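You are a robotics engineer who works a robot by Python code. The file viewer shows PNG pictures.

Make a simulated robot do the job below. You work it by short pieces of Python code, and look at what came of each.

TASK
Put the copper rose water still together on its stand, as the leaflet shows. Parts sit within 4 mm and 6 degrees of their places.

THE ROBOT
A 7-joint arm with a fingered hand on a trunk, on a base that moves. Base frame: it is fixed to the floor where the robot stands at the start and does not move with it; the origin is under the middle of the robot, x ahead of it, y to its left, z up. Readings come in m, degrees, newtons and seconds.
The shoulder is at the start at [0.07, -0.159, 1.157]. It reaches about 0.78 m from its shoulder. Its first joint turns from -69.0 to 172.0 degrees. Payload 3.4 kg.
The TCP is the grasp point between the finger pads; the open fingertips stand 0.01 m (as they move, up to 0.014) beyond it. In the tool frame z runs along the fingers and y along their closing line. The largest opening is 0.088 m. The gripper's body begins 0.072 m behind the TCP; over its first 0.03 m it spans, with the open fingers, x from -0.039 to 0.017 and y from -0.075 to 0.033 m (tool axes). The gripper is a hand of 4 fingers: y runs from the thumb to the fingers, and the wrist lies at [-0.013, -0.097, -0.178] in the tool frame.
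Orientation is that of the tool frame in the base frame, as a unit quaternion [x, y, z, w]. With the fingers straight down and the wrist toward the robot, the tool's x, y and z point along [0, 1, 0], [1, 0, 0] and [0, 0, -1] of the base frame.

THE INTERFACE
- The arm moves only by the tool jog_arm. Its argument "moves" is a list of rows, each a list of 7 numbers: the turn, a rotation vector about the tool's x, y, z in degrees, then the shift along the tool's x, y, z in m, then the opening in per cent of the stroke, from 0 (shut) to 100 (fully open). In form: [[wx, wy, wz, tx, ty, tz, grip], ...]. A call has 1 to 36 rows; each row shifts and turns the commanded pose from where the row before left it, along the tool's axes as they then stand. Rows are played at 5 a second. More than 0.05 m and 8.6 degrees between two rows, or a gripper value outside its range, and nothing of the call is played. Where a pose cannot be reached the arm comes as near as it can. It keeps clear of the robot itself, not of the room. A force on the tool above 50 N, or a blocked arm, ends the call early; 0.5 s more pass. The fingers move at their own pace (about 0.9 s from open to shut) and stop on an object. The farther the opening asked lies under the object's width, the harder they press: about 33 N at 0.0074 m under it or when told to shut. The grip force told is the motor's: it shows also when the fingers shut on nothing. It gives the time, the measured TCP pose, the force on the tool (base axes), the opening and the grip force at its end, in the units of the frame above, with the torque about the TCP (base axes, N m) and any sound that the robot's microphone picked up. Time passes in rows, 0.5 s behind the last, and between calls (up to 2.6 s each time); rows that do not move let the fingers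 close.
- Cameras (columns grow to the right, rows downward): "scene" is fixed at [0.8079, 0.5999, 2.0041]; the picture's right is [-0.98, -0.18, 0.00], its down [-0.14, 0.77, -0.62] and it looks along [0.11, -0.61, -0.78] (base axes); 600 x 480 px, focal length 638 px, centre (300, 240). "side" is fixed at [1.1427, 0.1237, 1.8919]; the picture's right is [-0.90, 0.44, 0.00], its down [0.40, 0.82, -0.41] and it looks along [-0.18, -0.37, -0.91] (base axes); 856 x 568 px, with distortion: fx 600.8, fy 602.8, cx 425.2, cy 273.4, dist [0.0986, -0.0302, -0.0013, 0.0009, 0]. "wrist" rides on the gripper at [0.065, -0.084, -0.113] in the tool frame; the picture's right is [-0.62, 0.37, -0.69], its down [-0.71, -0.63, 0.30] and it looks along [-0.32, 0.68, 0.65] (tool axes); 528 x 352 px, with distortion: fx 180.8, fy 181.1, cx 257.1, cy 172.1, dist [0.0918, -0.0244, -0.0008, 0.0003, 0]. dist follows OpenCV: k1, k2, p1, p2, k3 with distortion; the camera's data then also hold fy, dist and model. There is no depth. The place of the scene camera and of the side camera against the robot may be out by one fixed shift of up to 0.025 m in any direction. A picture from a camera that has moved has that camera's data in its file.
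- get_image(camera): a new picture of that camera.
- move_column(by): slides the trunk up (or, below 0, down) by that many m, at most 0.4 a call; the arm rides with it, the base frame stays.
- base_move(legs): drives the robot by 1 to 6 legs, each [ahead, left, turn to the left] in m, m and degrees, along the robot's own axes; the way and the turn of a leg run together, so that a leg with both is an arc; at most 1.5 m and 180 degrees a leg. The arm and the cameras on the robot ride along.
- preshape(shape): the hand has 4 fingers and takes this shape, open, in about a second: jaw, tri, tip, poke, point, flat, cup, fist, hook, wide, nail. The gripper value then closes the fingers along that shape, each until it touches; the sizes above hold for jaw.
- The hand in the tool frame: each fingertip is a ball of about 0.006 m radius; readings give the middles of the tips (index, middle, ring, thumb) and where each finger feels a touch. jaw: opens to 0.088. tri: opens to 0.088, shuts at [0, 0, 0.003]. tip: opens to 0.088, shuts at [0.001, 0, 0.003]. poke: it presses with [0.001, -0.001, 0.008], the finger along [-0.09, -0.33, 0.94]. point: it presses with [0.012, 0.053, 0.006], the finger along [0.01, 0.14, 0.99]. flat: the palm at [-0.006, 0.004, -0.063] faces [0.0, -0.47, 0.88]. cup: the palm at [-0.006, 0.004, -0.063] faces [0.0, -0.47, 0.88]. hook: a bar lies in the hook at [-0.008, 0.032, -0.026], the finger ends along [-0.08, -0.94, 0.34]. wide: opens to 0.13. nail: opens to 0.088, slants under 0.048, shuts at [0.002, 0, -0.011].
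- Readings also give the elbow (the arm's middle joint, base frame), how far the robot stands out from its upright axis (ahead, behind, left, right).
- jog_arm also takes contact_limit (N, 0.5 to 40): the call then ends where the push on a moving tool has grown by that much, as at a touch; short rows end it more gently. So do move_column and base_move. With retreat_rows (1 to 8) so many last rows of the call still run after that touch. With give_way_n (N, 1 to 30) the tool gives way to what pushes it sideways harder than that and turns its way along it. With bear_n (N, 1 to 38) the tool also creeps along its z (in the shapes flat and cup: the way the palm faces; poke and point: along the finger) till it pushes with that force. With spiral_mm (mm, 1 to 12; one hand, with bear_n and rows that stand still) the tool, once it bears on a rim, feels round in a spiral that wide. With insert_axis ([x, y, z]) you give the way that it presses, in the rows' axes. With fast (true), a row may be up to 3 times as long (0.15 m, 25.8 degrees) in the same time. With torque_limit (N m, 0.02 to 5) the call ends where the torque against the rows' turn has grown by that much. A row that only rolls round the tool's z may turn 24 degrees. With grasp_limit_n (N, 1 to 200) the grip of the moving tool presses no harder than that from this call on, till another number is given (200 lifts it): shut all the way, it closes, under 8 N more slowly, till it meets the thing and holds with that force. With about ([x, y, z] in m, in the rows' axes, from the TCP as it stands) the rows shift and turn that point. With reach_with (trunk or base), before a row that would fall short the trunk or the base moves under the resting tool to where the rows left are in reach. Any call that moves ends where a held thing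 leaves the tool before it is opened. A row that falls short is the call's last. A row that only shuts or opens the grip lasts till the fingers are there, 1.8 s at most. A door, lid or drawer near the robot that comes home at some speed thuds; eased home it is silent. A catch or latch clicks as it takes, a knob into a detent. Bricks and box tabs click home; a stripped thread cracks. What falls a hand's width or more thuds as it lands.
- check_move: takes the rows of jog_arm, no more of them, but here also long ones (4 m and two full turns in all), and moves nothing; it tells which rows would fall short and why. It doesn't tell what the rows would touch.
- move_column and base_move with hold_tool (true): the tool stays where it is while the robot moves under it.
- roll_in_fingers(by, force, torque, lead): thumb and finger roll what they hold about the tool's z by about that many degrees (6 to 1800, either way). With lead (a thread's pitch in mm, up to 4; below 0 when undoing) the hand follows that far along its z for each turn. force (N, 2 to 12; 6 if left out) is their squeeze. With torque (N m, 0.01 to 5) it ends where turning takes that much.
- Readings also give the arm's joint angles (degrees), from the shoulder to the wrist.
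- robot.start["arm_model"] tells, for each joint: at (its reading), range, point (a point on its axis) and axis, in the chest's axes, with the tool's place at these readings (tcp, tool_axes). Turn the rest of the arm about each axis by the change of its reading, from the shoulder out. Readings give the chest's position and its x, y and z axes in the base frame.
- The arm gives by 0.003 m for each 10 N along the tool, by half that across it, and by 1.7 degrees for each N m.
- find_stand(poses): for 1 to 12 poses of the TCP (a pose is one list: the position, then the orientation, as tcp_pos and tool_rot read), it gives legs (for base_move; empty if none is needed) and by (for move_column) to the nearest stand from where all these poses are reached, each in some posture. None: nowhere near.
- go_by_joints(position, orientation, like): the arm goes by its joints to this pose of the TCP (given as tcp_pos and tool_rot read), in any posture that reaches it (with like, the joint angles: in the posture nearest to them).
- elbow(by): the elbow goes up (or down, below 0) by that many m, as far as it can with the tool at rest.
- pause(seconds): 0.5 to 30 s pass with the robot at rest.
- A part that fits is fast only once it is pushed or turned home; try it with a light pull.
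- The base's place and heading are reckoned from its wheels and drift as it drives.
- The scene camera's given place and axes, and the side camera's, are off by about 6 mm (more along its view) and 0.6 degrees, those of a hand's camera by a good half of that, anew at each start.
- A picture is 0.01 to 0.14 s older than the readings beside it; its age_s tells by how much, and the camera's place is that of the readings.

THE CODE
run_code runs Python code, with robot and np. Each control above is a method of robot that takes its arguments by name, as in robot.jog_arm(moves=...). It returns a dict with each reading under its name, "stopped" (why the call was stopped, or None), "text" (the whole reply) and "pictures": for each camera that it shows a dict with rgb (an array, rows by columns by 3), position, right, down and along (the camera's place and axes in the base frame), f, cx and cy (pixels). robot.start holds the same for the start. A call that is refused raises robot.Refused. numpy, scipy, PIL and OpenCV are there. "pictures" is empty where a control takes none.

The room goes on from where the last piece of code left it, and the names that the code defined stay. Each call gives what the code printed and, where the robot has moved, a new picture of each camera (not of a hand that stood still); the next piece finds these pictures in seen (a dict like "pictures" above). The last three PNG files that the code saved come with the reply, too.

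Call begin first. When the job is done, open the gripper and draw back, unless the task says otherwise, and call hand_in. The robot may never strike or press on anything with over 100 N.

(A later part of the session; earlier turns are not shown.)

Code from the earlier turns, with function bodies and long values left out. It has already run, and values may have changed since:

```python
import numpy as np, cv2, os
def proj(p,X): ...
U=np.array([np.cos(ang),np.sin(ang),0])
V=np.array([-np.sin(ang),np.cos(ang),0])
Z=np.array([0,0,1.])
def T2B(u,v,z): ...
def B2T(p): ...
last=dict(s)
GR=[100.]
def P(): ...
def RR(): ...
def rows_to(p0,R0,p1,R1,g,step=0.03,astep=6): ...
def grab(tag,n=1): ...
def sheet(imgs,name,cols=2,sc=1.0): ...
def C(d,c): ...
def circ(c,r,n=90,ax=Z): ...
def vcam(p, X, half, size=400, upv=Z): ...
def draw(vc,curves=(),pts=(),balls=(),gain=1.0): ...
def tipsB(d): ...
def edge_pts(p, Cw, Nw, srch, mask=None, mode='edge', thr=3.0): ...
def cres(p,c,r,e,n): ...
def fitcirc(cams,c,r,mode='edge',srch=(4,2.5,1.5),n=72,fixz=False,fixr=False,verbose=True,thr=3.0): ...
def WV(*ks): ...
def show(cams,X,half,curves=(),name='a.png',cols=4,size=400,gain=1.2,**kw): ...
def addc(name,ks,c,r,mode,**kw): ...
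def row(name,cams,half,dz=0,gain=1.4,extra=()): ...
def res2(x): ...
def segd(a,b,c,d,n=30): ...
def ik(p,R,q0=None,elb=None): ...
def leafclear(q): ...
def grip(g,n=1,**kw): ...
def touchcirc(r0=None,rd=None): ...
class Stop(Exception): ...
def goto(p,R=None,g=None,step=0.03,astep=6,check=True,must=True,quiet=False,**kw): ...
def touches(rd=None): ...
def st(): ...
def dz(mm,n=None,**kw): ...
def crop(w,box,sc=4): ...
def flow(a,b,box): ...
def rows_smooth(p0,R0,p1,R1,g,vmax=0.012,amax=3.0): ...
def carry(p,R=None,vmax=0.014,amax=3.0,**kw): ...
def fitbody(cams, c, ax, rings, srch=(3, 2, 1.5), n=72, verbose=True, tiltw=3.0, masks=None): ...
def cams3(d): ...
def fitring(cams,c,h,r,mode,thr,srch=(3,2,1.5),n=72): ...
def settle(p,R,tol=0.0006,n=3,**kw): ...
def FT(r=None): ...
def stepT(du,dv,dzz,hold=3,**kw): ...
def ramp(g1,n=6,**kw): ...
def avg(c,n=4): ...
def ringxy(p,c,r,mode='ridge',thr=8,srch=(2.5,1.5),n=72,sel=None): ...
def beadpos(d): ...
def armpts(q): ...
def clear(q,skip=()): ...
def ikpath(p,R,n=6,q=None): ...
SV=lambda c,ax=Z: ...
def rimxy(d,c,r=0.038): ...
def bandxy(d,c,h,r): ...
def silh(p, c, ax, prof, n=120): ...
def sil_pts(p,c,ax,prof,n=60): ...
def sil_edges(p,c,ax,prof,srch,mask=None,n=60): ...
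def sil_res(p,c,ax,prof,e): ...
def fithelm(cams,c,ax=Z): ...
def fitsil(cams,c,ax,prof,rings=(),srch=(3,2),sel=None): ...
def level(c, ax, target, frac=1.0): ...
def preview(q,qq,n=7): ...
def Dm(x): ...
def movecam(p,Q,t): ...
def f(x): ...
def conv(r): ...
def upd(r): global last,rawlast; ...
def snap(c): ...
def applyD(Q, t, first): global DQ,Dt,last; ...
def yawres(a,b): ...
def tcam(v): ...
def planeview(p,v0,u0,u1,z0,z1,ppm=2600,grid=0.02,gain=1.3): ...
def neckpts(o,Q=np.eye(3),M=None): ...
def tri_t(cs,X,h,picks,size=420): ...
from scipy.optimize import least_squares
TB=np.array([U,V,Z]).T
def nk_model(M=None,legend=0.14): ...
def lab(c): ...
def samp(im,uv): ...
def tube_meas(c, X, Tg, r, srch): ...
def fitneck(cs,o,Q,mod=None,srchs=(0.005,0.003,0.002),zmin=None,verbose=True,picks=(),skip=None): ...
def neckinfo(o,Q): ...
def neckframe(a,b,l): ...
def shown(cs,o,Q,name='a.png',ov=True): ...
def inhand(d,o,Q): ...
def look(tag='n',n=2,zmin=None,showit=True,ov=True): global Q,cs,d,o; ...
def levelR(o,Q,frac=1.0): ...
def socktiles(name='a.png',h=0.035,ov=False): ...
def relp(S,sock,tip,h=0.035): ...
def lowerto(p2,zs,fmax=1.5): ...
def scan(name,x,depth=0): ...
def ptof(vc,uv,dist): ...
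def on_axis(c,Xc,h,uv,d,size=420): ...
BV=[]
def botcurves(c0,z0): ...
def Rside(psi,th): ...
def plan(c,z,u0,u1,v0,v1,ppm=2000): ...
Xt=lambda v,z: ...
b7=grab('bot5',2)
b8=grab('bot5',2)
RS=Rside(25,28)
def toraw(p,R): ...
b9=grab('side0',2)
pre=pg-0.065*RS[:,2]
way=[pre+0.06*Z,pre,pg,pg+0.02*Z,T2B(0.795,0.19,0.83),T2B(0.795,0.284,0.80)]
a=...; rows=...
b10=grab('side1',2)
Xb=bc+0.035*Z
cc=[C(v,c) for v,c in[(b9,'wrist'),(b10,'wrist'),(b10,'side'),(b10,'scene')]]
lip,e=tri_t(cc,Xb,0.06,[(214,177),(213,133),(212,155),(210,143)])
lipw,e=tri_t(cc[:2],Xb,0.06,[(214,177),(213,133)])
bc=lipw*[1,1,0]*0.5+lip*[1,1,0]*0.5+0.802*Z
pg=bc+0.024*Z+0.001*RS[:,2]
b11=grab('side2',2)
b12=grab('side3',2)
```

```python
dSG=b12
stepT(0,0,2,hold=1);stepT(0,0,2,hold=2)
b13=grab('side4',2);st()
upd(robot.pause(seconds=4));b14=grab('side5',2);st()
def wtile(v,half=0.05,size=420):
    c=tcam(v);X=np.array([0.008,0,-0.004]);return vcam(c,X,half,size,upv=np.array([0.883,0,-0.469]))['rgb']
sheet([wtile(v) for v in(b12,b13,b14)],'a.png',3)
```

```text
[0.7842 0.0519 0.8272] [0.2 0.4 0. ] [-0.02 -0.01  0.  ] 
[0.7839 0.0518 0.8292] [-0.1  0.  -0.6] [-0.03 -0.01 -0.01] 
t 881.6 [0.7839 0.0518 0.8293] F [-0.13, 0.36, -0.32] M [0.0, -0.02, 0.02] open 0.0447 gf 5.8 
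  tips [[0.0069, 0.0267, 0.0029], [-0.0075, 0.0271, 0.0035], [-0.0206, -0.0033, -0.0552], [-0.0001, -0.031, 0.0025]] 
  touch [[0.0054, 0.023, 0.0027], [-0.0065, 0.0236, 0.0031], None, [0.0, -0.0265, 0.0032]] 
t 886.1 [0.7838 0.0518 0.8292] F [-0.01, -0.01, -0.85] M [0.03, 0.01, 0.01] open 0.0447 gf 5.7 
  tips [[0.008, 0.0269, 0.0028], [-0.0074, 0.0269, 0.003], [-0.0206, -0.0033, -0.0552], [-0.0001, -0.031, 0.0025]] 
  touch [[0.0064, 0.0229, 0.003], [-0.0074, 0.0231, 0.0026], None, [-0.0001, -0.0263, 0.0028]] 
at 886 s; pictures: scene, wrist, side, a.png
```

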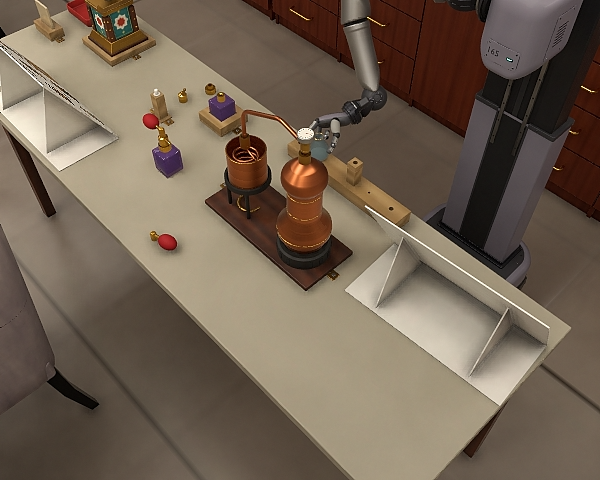

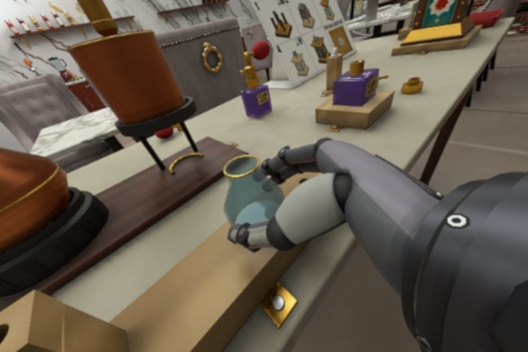

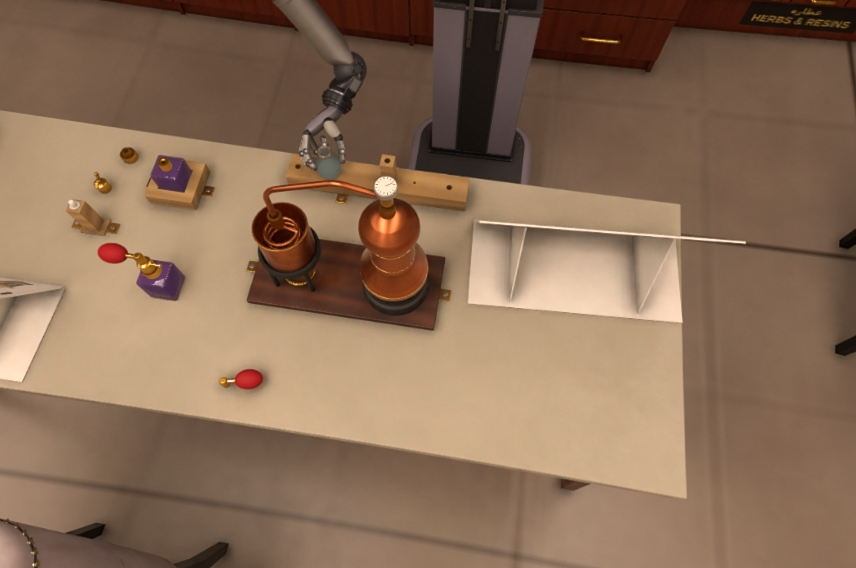

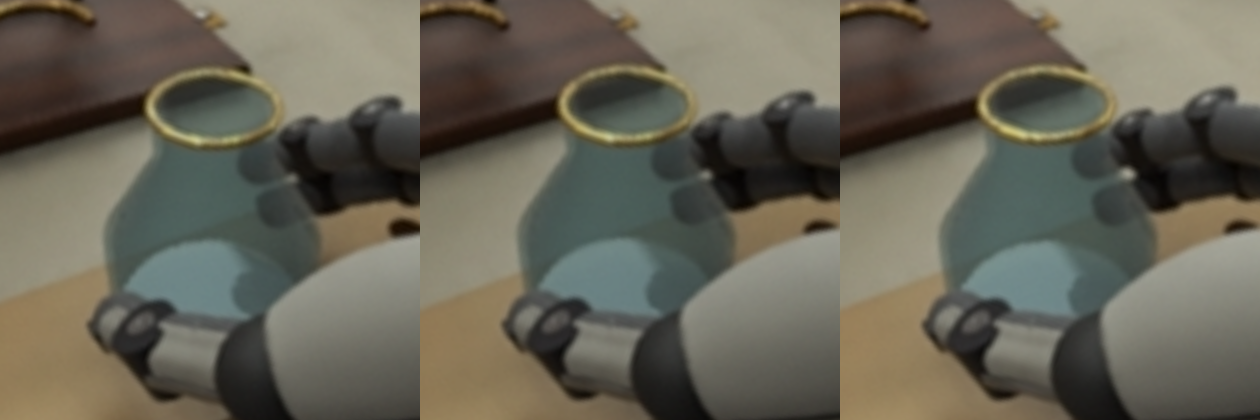

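```python
carry(T2B(0.785,0.055,0.842),RS,vmax=0.004)
carry(T2B(0.795,0.15,0.842),RS,vmax=0.010)
s1=grab('side6',3);st()
carry(T2B(0.796,0.195,0.826),RS,vmax=0.008)
s2=grab('side7',3);st();print(last['joint angles'],clear(np.array(last['joint angles'])))
Xr=T2B(0.795,0.284,0.82)
crv=[circ(T2B(0.795,0.284,0.7795),0.0315),circ(T2B(0.795,0.284,0.866),0.058),np.array([T2B(u,0.204,0.775) for u in np.arange(0.7,0.885,0.005)])]
sheet([draw(vcam(C(v,'wrist'),Xr,0.08,600),crv,gain=1.4) for v in(s1,s2)]+[draw(vcam(C(s2,c),T2B(0.795,0.19,0.83),0.12,600),gain=1.3) for c in('side','scene')],'a.png',2)
```

```text
at [0.7843 0.0552 0.843 ] err mm [ 0.5 -0.6 -1. ] deg 0.2 F [0.0, 0.1, -0.9] open 0.0447 gf 5.9 J [72.1, 72.3, 42.3, 115.5, -36.7, 70.6, 29.8] 
at [0.7968 0.1507 0.8416] err mm [-1.9  0.5  0.4] deg 0.2 F [-0.4, 0.6, -0.3] open 0.0447 gf 5.8 J [76.6, 62.6, 46.2, 100.0, -26.8, 59.5, 30.8] 
t 891.2 [0.7969 0.1508 0.8417] F [0.4, -0.29, -0.63] M [0.0, -0.01, -0.01] open 0.0447 gf 6.3 
  tips [[0.008, 0.0269, 0.0028], [-0.0074, 0.0269, 0.003], [-0.0206, -0.0033, -0.0552], [-0.0001, -0.031, 0.0025]] 
  touch [[0.0062, 0.0228, 0.0042], [-0.0069, 0.023, 0.0017], None, [0.0001, -0.026, 0.003]] 
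at [0.7968 0.1961 0.8262] err mm [-1.3 -0.4 -0.2] deg 0.3 F [-0.3, -0.7, -0.6] open 0.0442 gf 5.6 J [74.6, 54.3, 47.9, 87.9, -23.1, 55.1, 33.8] 
t 894.0 [0.7953 0.1964 0.8258] F [0.14, 0.04, -0.43] M [0.01, 0.0, -0.04] open 0.0442 gf 6.6 
  tips [[0.0057, 0.0264, 0.0033], [-0.0076, 0.0268, 0.0043], [-0.0206, -0.0033, -0.0552], [-0.0001, -0.031, 0.0025]] 
  touch [[0.005, 0.0233, 0.004], [-0.0072, 0.0229, 0.0027], None, [-0.0007, -0.0263, 0.0032]] 
[74.6, 54.2, 47.9, 87.9, -23.1, 55.1, 33.8] {'upper': (330, 'post'), 'fore': (80, 'post'), 'hand': (56, 'tripod'), 'cam': (82, 'post')}
at 894 s; pictures: scene, wrist, side, a.png
```

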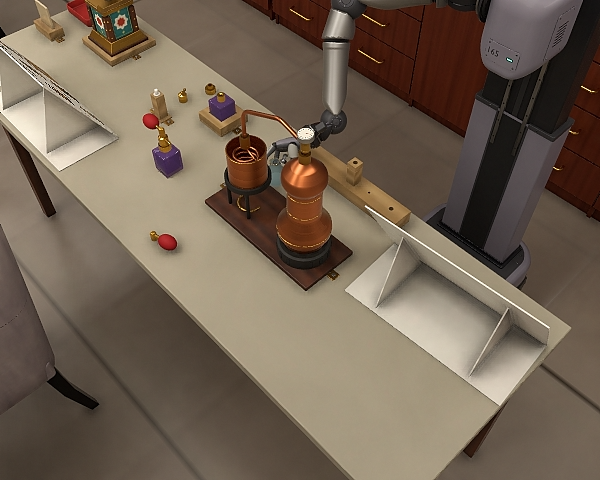

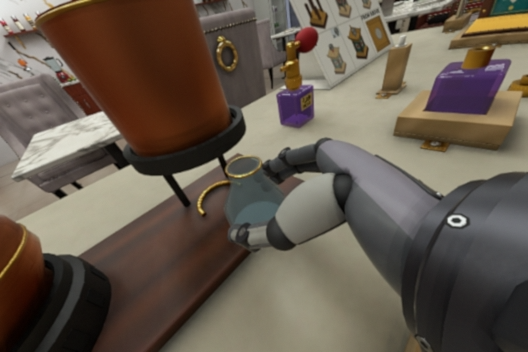

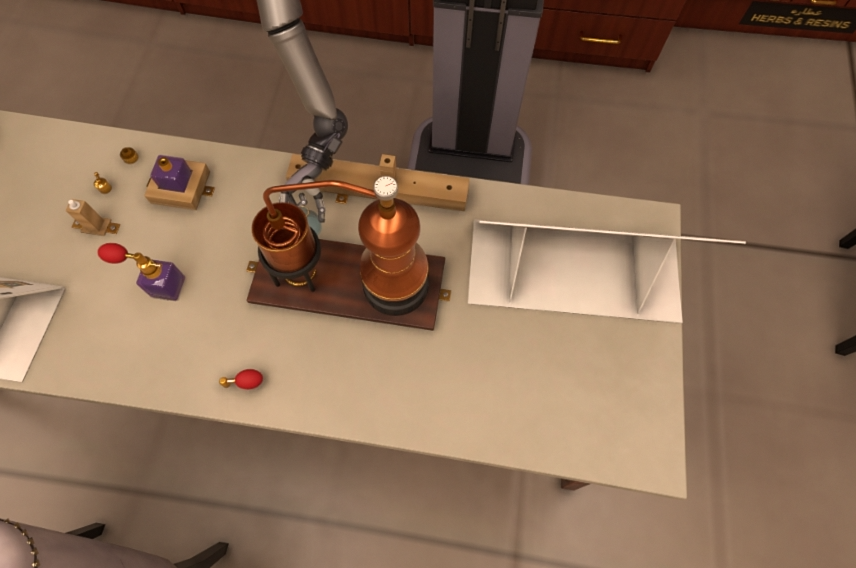

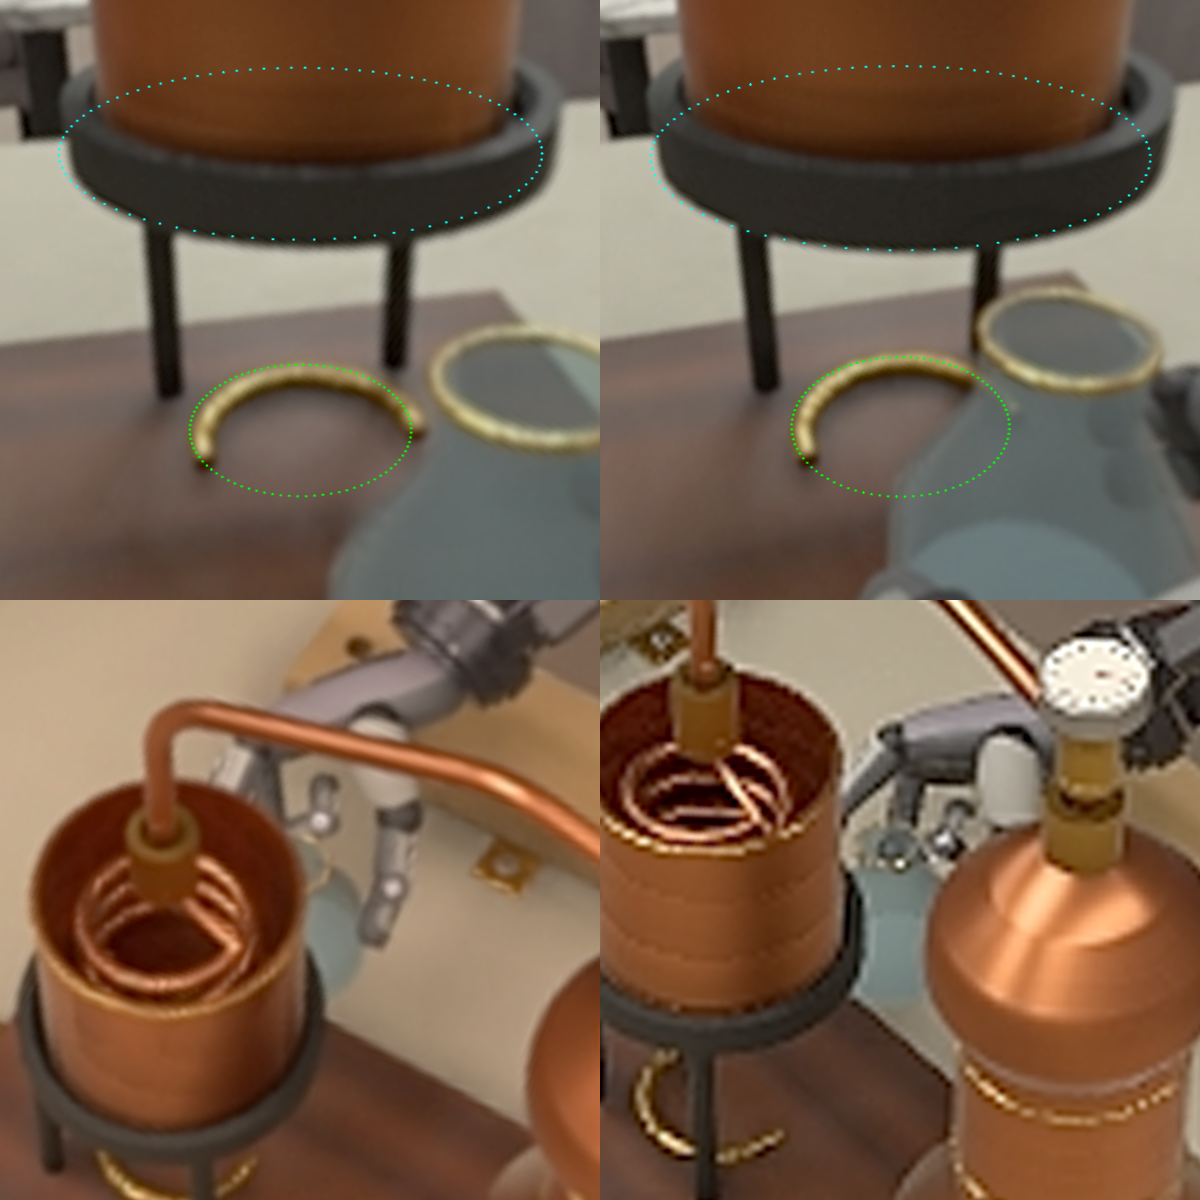

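```python
def ridge_fit(cams,c0,r0,angs,fix=(),srch=(6,4,3),thr=22,verbose=True,ax=None):
    x=np.r_[c0,r0].astype(float);free=[i for i in range(4) if i not in fix]
    def pts(x,a): return x[:3]+x[3]*(np.cos(a)[:,None]*U+np.sin(a)[:,None]*V)
    for s_ in srch:
        obs=[]
        for c,an in zip(cams,angs):
            a=np.radians(an);uv=proj(c,pts(x,a));t=proj(c,pts(x,a+0.01))-uv;t/=np.linalg.norm(t,axis=1)[:,None];n=np.c_[-t[:,1],t[:,0]]
            o_=np.linspace(-s_,s_,25);S=samp(lab(c),uv[:,None,:]+n[:,None,:]*o_[None,:,None])[...,2]
            w=np.clip(S-np.maximum(S.max(1,keepdims=True)*0.6,thr*0.6),0,None);ok=(S.max(1)>thr)&(w[:,0]==0)&(w[:,-1]==0)
            m=(w*o_).sum(1)/np.maximum(w.sum(1),1e-6);obs.append((c,a[ok],(uv+n*m[:,None])[ok],n[ok]))
        def res(y):
            xx=x.copy();xx[free]=y
            return np.concatenate([np.sum((proj(c,pts(xx,a))-q)*n,1) for c,a,q,n in obs if len(a)])
        so=least_squares(res,x[free],loss='cauchy',f_scale=0.5,x_scale=0.001);x[free]=so.x
    if verbose: print(B2T(x[:3]),'r %.4f'%x[3],'res %.2f'%np.median(abs(so.fun)),[len(o_[1]) for o_ in obs])
    return x[:3],x[3]
full=np.arange(0,181,5)
rc0=T2B(0.7965,0.284,0.779)
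print('all wrist views, free')
allv=[BV[2],b9,b10,b11,b14,s1,s2]
rc,rr=ridge_fit([C(v,'wrist') for v in allv],rc0,0.031,[full]*6+[np.arange(60,181,5)])
print('with fixed cams')
ridge_fit([C(v,'wrist') for v in allv]+[C(b9,'side'),C(b9,'scene')],rc0,0.031,[full]*6+[np.arange(60,181,5)]+[full]*2)
for v,an in[(BV[2],full),(b9,full),(b10,full),(b11,full),(s1,full),(s2,np.arange(60,181,5))]:
    ridge_fit([C(v,'wrist')],T2B(0.7965,0.284,0.779),rr,[an],fix=(2,3))
print('lip')
A=np.arange(0,360,6)
lc,lr=ridge_fit([C(v,'wrist') for v in(b7,b8,b9,b10,b11)],T2B(0.7845,0.052,0.865),0.0128,[A]*5)
for v in(b11,b12,b14,s1,s2):
    c_,_=ridge_fit([C(v,'wrist')],v['p']+0.0395*Z,lr,[A],fix=(3,),verbose=False);c2,_=ridge_fit([C(v,'wrist')],v['p']+0.0395*Z,lr,[A],fix=(2,3),verbose=False)
    print(v['tag'],(TB.T@(c_-v['p'])*1000).round(1),(TB.T@(c2-v['p'])*1000).round(1))
```

```text
all wrist views, free
[0.7975 0.2844 0.7771] r 0.0302 res 0.15 [4, 35, 29, 32, 31, 37, 23]
with fixed cams
[0.7973 0.2832 0.7778] r 0.0301 res 0.14 [4, 35, 29, 32, 31, 37, 22, 16, 22]
[0.795  0.2909 0.779 ] r 0.0302 res 0.06 [33]
[0.7976 0.2816 0.779 ] r 0.0302 res 0.08 [35]
[0.7975 0.2803 0.779 ] r 0.0302 res 0.12 [29]
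[0.7964 0.2796 0.779 ] r 0.0302 res 0.06 [32]
[0.7969 0.2806 0.779 ] r 0.0302 res 0.10 [37]
[0.7975 0.2831 0.779 ] r 0.0302 res 0.14 [23]
lip
[0.7849 0.0522 0.8649] r 0.0133 res 0.14 [12, 0, 17, 19, 51]
side2 [ 0.7 -0.6 39.2] [ 0.5 -0.9 39.5]
side3 [ 0.  -0.9 38.9] [-0.4 -1.6 39.5]
side5 [-0.4  1.4 38.7] [-0.8  0.5 39.5]
side6 [-0.   0.5 38.3] [-0.8 -0.9 39.5]
side7 [ 0.2 -3.9 41.8] [ 1.8 -1.3 39.5]
at 894 s; pictures: none, as the robot has not moved
```

```python
goto(T2B(0.797,0.222,0.812),RS,step=0.004,contact_limit=3)
goto(T2B(0.797,0.245,0.805),RS,step=0.004,contact_limit=3)
goto(T2B(0.797,0.258,0.804),RS,step=0.003,contact_limit=3)
s3=grab('side8',3);st()
def botc(v,off=np.array([0,0,0.])):
    c0=v['p']+off-0.024*Z;return [circ(c0+h*Z,r) for h,r in[(0,0.025),(0.0635,0.0133)]]
RC=T2B(0.797,0.2835,0.7775)
def rv(v,name='a.png'):
    sheet([draw(vcam(C(v,'wrist'),T2B(0.797,0.275,0.81),0.065,600),gain=1.5),draw(vcam(C(v,'wrist'),T2B(0.797,0.275,0.81),0.065,600),[circ(RC,0.030)]+botc(v),gain=1.5)]+[draw(vcam(C(v,c),T2B(0.795,0.275,0.79),0.07,600),gain=1.4) for c in('side','scene')],name,2)
rv(s3)
```

```text
at [0.7971 0.2222 0.8127] err mm [-0.2 -0.1 -0.7] deg 0.7 stop None F [-0.4, -0.5, -0.6] 
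at [0.7958 0.244  0.8056] err mm [ 1.5  0.1 -0.6] deg 0.2 stop None F [0.0, 0.3, -1.6] 
at [0.7974 0.2577 0.8023] err mm [-0.2  0.5  1.7] deg 0.3 stop None F [-0.2, -0.8, -0.4] 
t 900.0 [0.7974 0.2577 0.8023] F [-0.07, 0.21, -0.25] M [-0.03, 0.02, -0.04] open 0.0438 gf 5.4 
  tips [[0.0087, 0.0271, 0.0032], [-0.0076, 0.0268, 0.0043], [-0.0206, -0.0033, -0.0552], [-0.0001, -0.031, 0.0025]] 
  touch [[0.0059, 0.0231, 0.0041], [-0.0065, 0.0227, 0.0032], None, [0.0, -0.0258, 0.0033]]
at 900 s; pictures: scene, wrist, side, a.png
```

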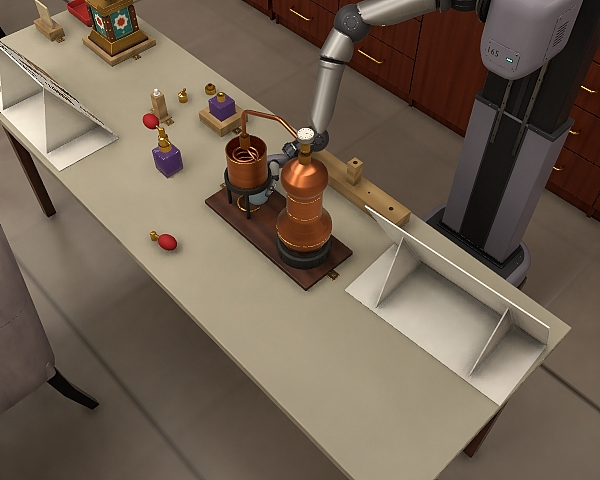

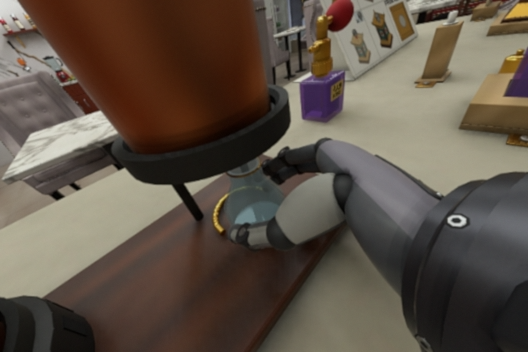

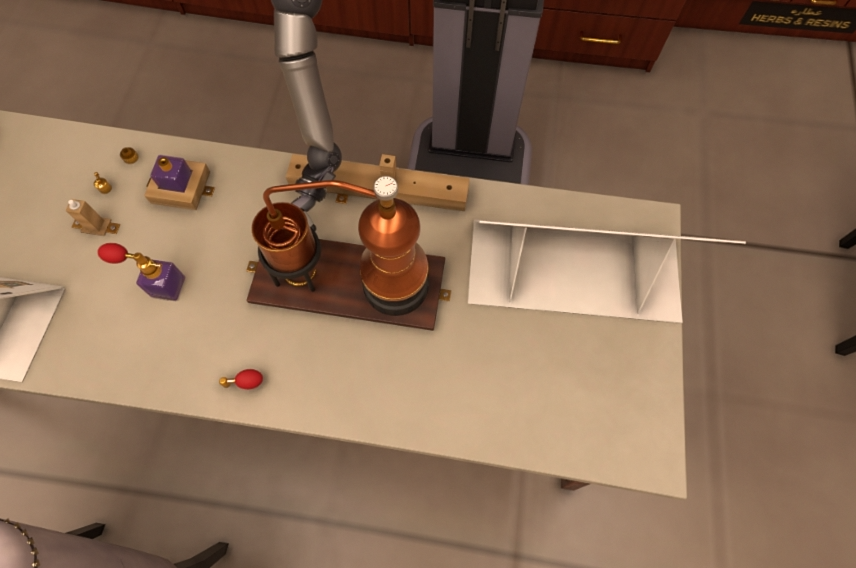

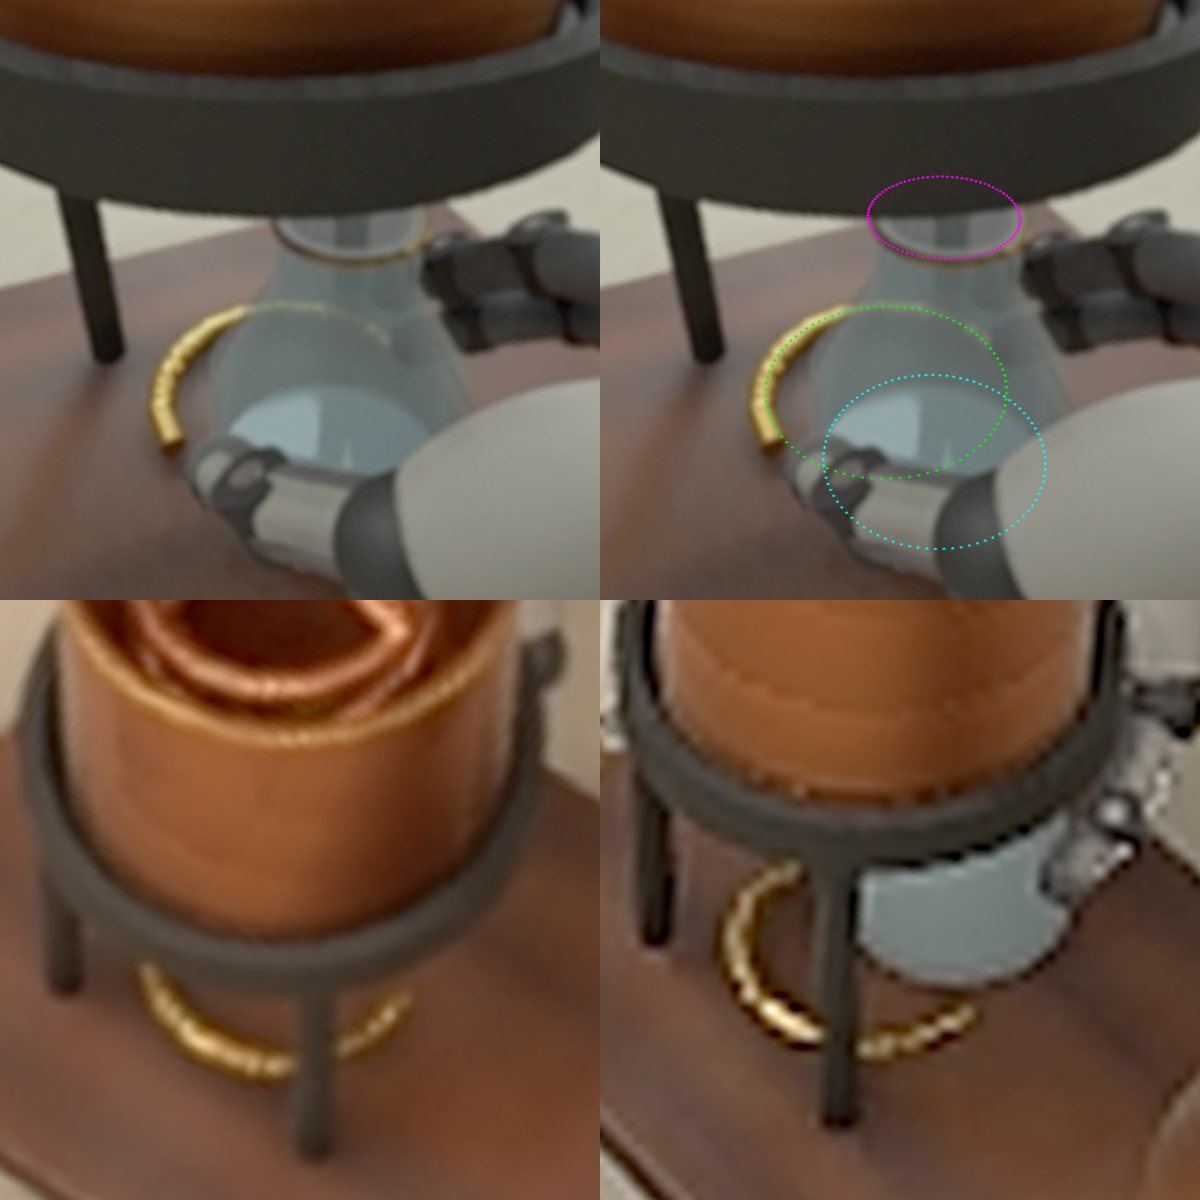

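```python
goto(T2B(0.7955,0.271,0.8035),RS,step=0.003,contact_limit=2.5);print(FT())
goto(T2B(0.7955,0.282,0.803),RS,step=0.0025,contact_limit=2.5);print(FT())
s4=grab('side9',3);st();rv(s4)
```

```text
at [0.7957 0.2719 0.8046] err mm [-0.7 -0.6 -1.1] deg 0.4 stop None F [-0.1, -0.5, -0.2] 
(array([ 0.2, -0.5, -0.2]), array([-0.02,  0.01,  0.03]))
at [0.7966 0.2816 0.8032] err mm [-0.7  1.  -0.2] deg 0.3 stop None F [0.6, 0.0, -0.6] 
(array([ 0.5,  0.3, -0.6]), array([ 0.  , -0.02,  0.03]))
t 904.0 [0.7966 0.2817 0.8031] F [0.46, -0.46, -0.47] M [-0.01, -0.05, 0.01] open 0.0442 gf 6.2 
  tips [[0.0076, 0.0269, 0.0032], [-0.0081, 0.0274, 0.0024], [-0.0206, -0.0033, -0.0552], [-0.0001, -0.031, 0.0025]] 
  touch [[0.0056, 0.0232, 0.0031], [-0.0078, 0.0229, 0.0032], None, [0.0, -0.0253, 0.0026]]
at 904 s; pictures: scene, wrist, side, a.png
```

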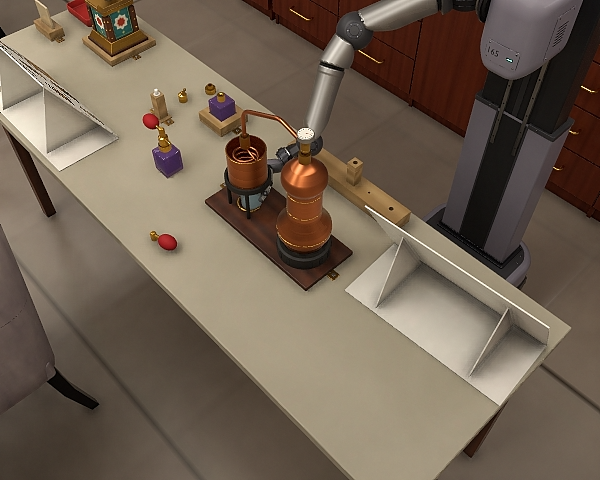

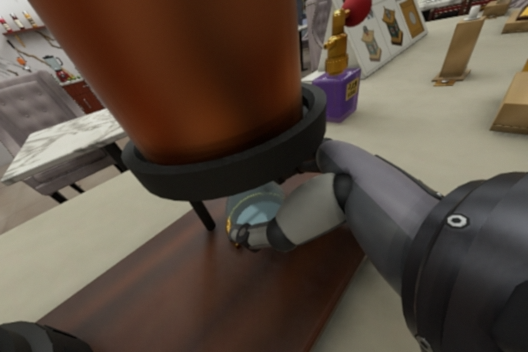

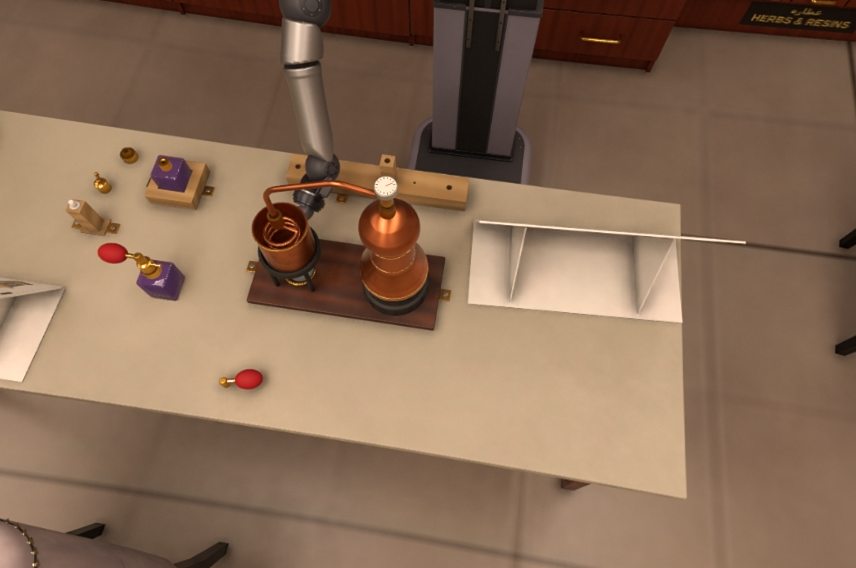

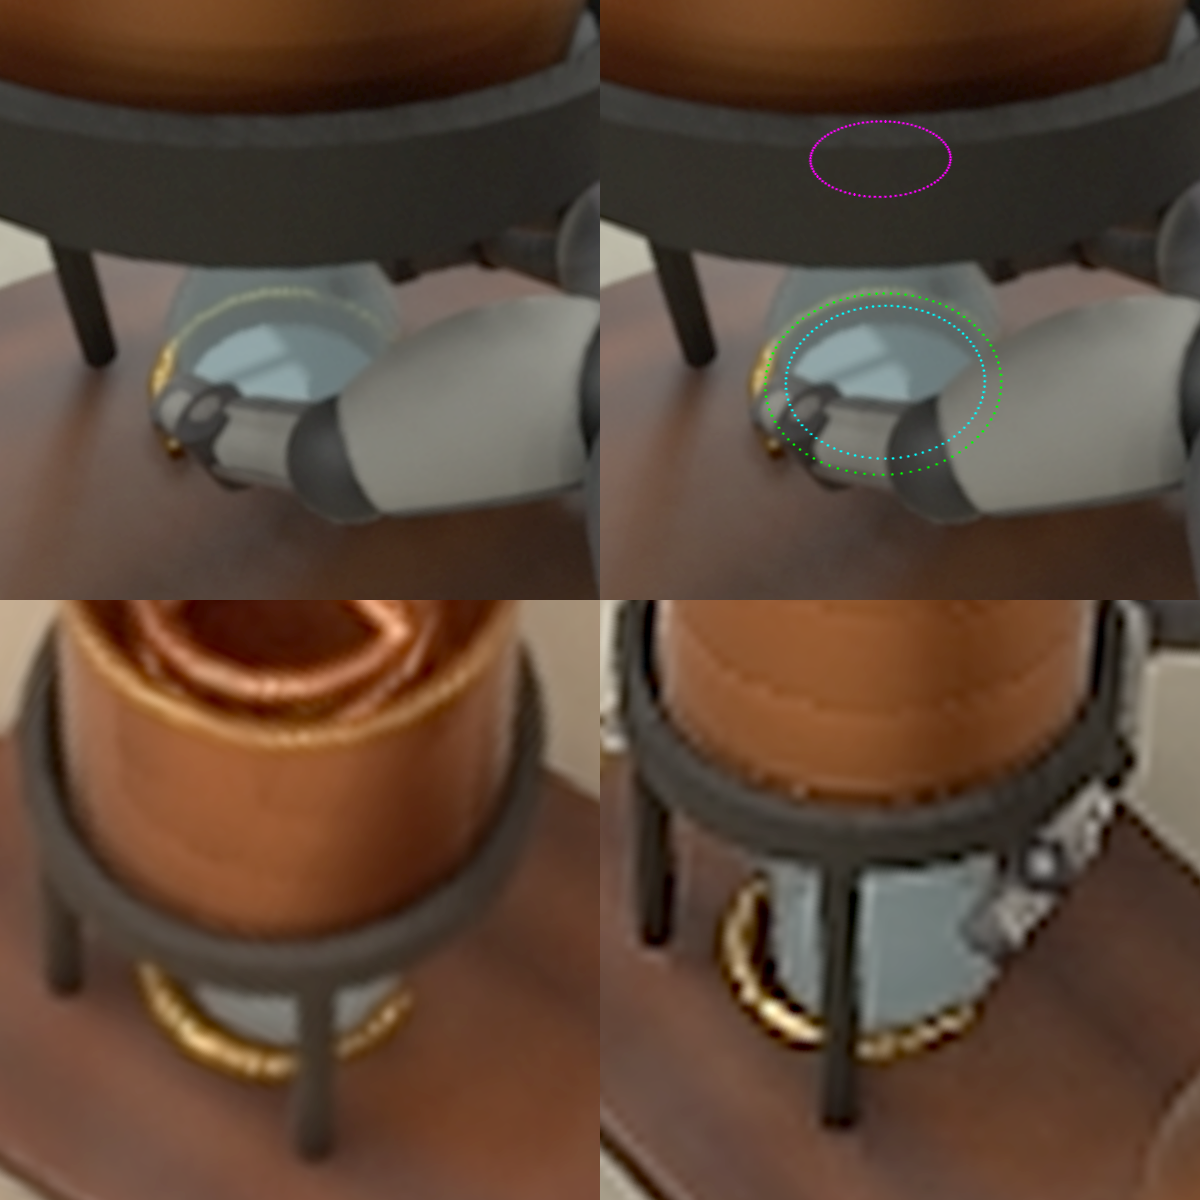

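```python
p2=T2B(0.7975,0.285,0.80)
stepT(0.9,3.0,-0.5,hold=3)
lowerto(p2,0.8015-np.arange(0,5)*0.0012,0.2)
s5=grab('side10',4);st()
def rv2(v,name='a.png',off=(0,0),wv=True):
    tiles=[];t2=[]
    for cn in('wrist','side','scene'):
        c=C(v,cn)
        vc=vcam(c,T2B(0.797,0.2835,0.785),0.045,450)
        rc_=RCc.get(cn,RC)
        b0=rc_*[1,1,0]+0.775*Z+off[0]*U+off[1]*V
        tiles.append(draw(vc,gain=1.4));t2.append(draw(vc,[circ(rc_,0.030),circ(b0,0.025),circ(b0+0.033*Z,0.025)],gain=1.4))
    sheet(tiles+t2,name,3)
RCc={}
for cn in('side','scene'):
    RCc[cn],_=ridge_fit([C(b9,cn),C(b8,cn)],RC,0.030,[full]*2,fix=(2,3))
rv2(s5)
```

```text
[0.7962 0.2839 0.8019] [ 1.  -0.3 -0.6] [-0.   -0.05  0.03] 
[0.7954 0.2843 0.8021] [-0.2  0.3 -0. ] [-0.02 -0.02 -0.01] 
[0.7972 0.2843 0.801 ] [-0.5 -0.   1.5] [ 0.04 -0.04  0.02] 
force
t 906.8 [0.7972 0.2842 0.8008] F [-0.09, -0.17, 2.39] M [0.04, -0.04, 0.02] open 0.0445 gf 5.4 
  tips [[0.0076, 0.0269, 0.0032], [-0.0075, 0.0266, 0.003], [-0.0206, -0.0033, -0.0552], [-0.0001, -0.031, 0.0025]] 
  touch [[0.0046, 0.0227, 0.003], [-0.0078, 0.0224, 0.0019], None, [0.0004, -0.0275, 0.0032]] 
[0.7962 0.2831 0.7775] r 0.0300 res 0.04 [16, 16]
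[0.798  0.2828 0.7775] r 0.0300 res 0.11 [22, 24]
at 907 s; pictures: scene, wrist, side, a.png
```

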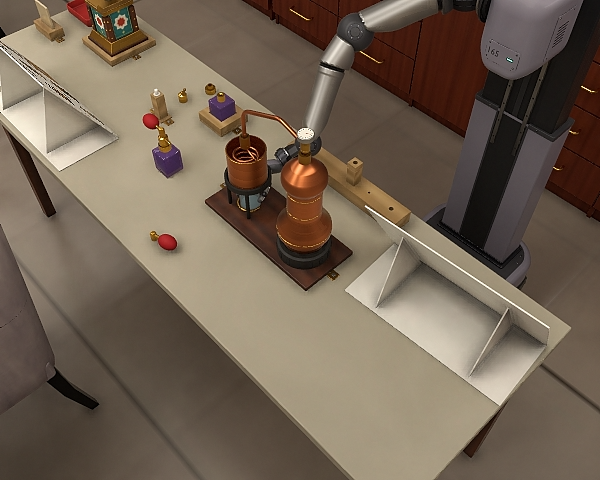

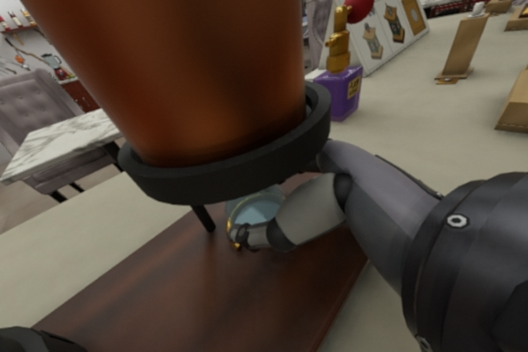

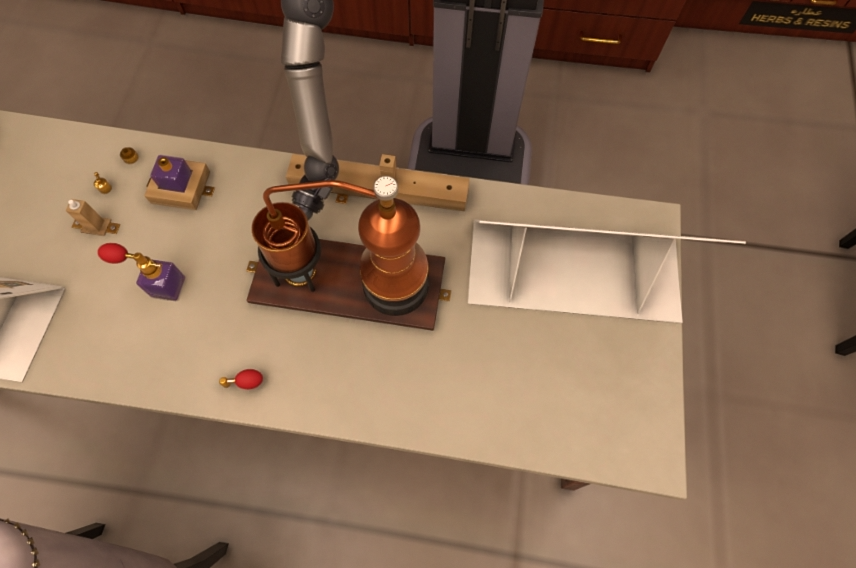

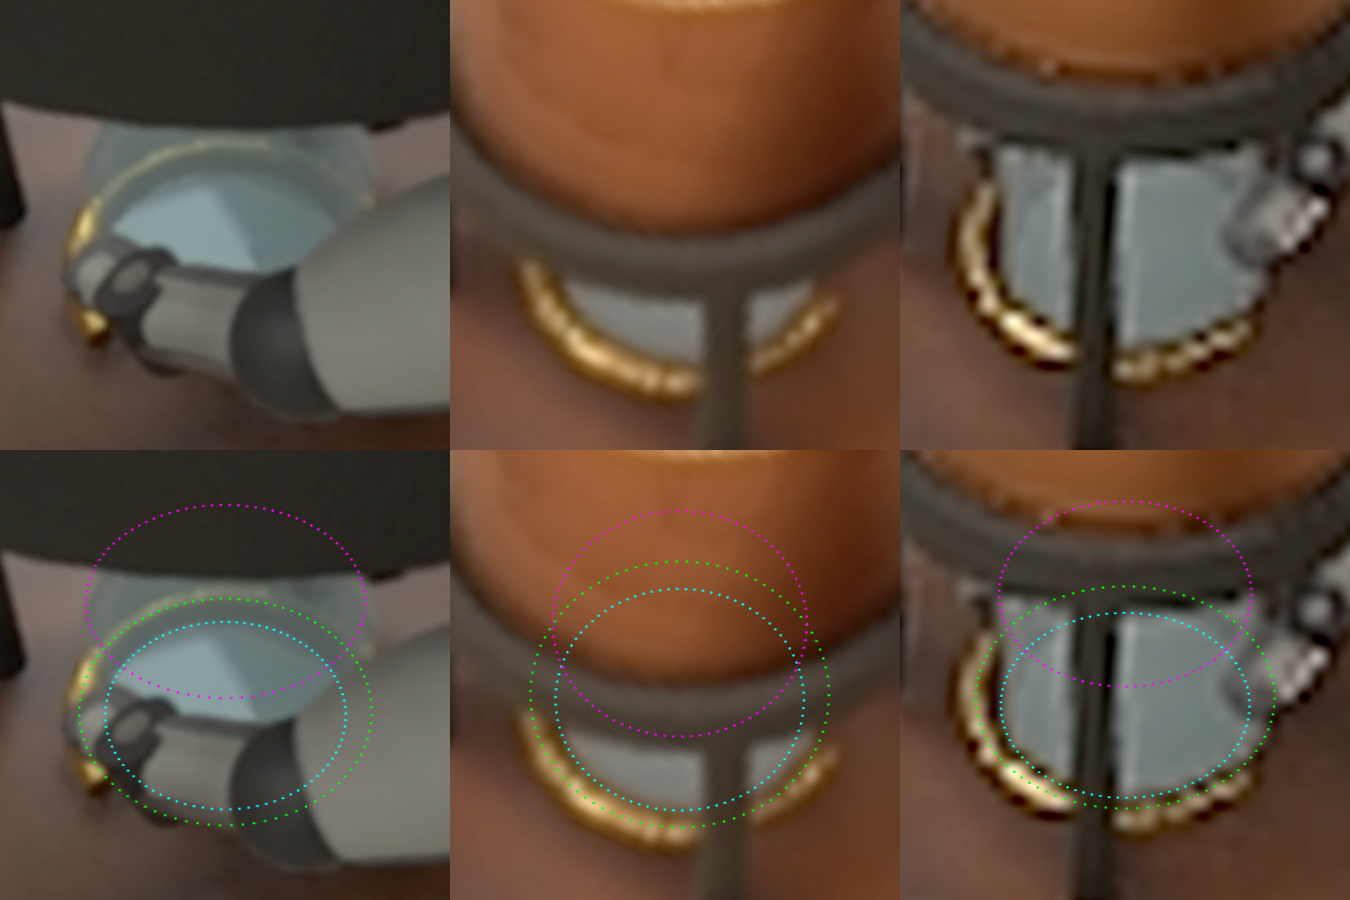

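```python
stepT(0.5,1.6,0.8,hold=3)
s6=grab('side11',4);st();rv2(s6)
```

```text
[0.799  0.2863 0.8008] [ 0.2 -0.8  1.6] [ 0.02 -0.02  0.  ] 
t 908.3 [0.799  0.2864 0.8011] F [-0.77, -1.3, 1.73] M [-0.02, -0.04, 0.01] open 0.0453 gf 5.7 
  tips [[0.007, 0.0254, 0.0031], [-0.0075, 0.0266, 0.003], [-0.0206, -0.0033, -0.0552], [-0.0009, -0.0313, 0.003]] 
  touch [[0.0051, 0.0233, 0.0031], [-0.0073, 0.0232, 0.0019], None, [-0.0007, -0.027, 0.0026]]
at 908 s; pictures: scene, wrist, side, a.png
```

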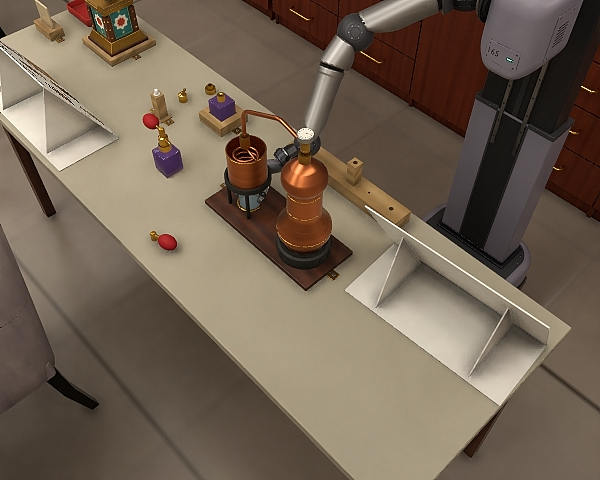

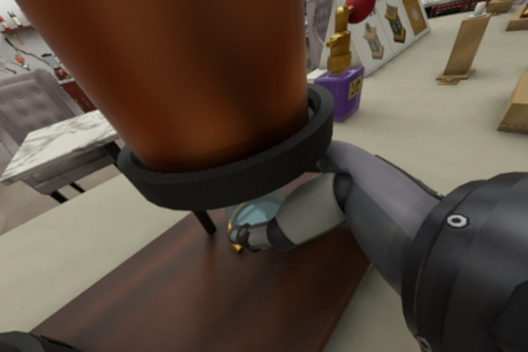

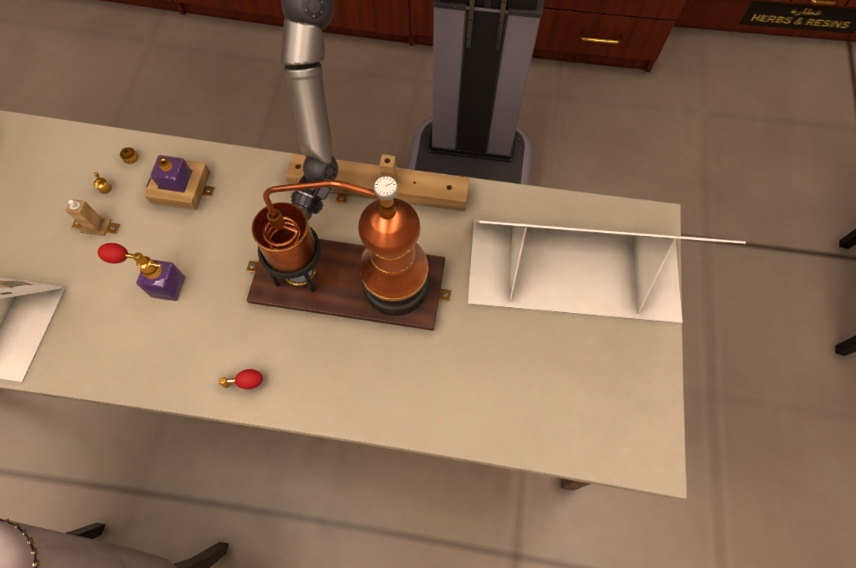

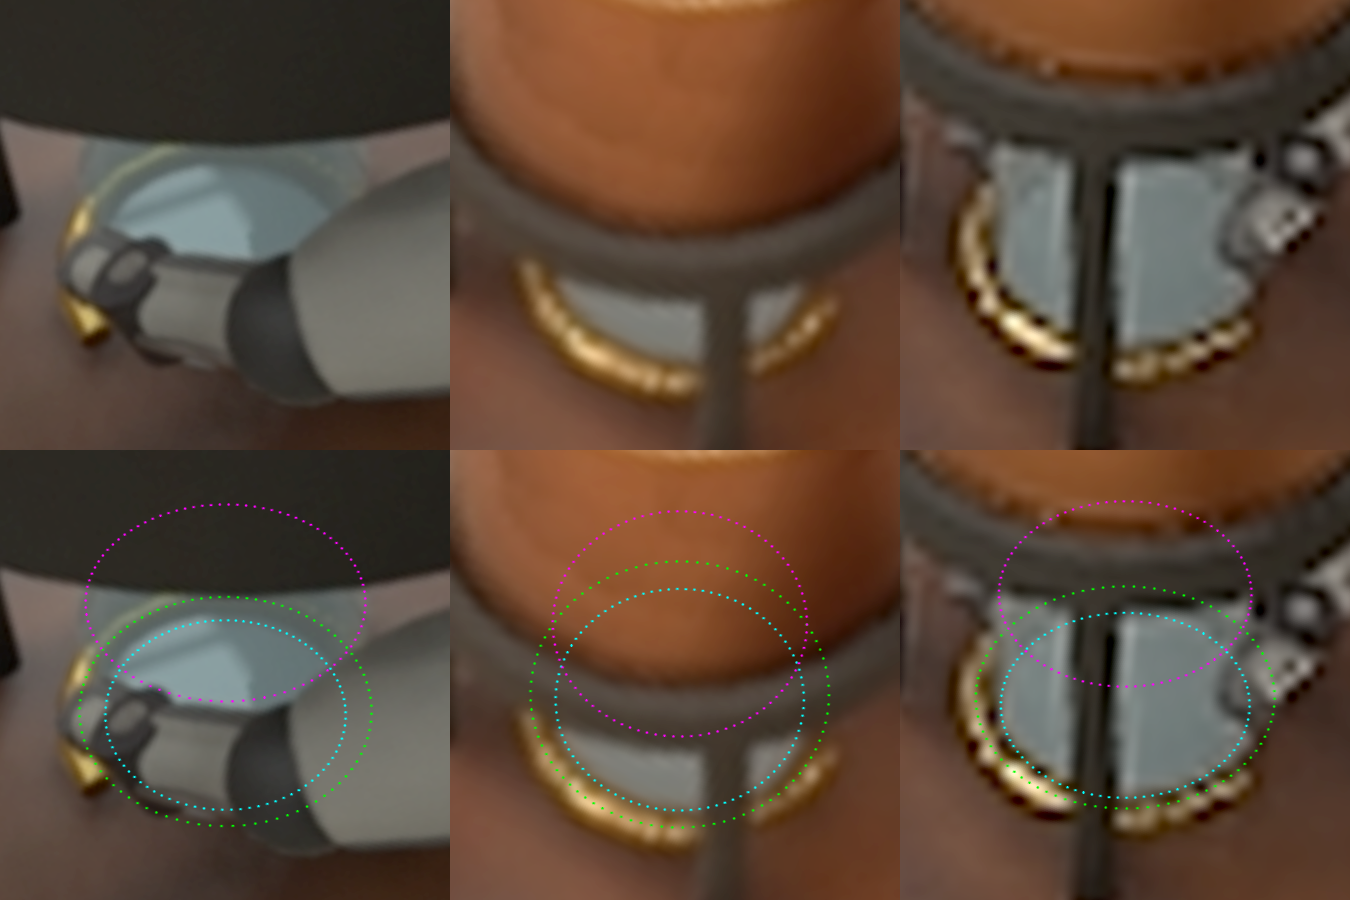

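```python
stepT(-0.3,-0.5,0.5,hold=2)
ramp(54,3);ramp(68,5)
s7=grab('side12',3);rv2(s7)
```

```text
[0.7977 0.2862 0.801 ] [ 0.6 -1.9  0.7] [-0.01  0.   -0.02] 
t 910.2 [0.7969 0.2875 0.8017] F [-0.03, -0.94, 0.53] M [0.02, -0.03, -0.01] open 0.0477 gf 0.1 
  tips [[0.007, 0.0284, 0.0026], [-0.0078, 0.0289, 0.0025], [-0.0206, -0.0033, -0.0552], [-0.0009, -0.0327, 0.0023]] 
  touch [None, None, None, [-0.0005, -0.0272, 0.0033]] 
t 912.2 [0.7973 0.2873 0.8017] F [-0.1, 0.19, 0.03] M [0.01, -0.03, -0.01] open 0.058 gf 0.1 
  tips [[0.0071, 0.0359, 0.0029], [-0.0071, 0.036, 0.0018], [-0.0211, -0.0067, -0.0467], [0.0004, -0.0361, 0.0019]] 
  touch None
at 913 s; pictures: scene, wrist, side, a.png
```

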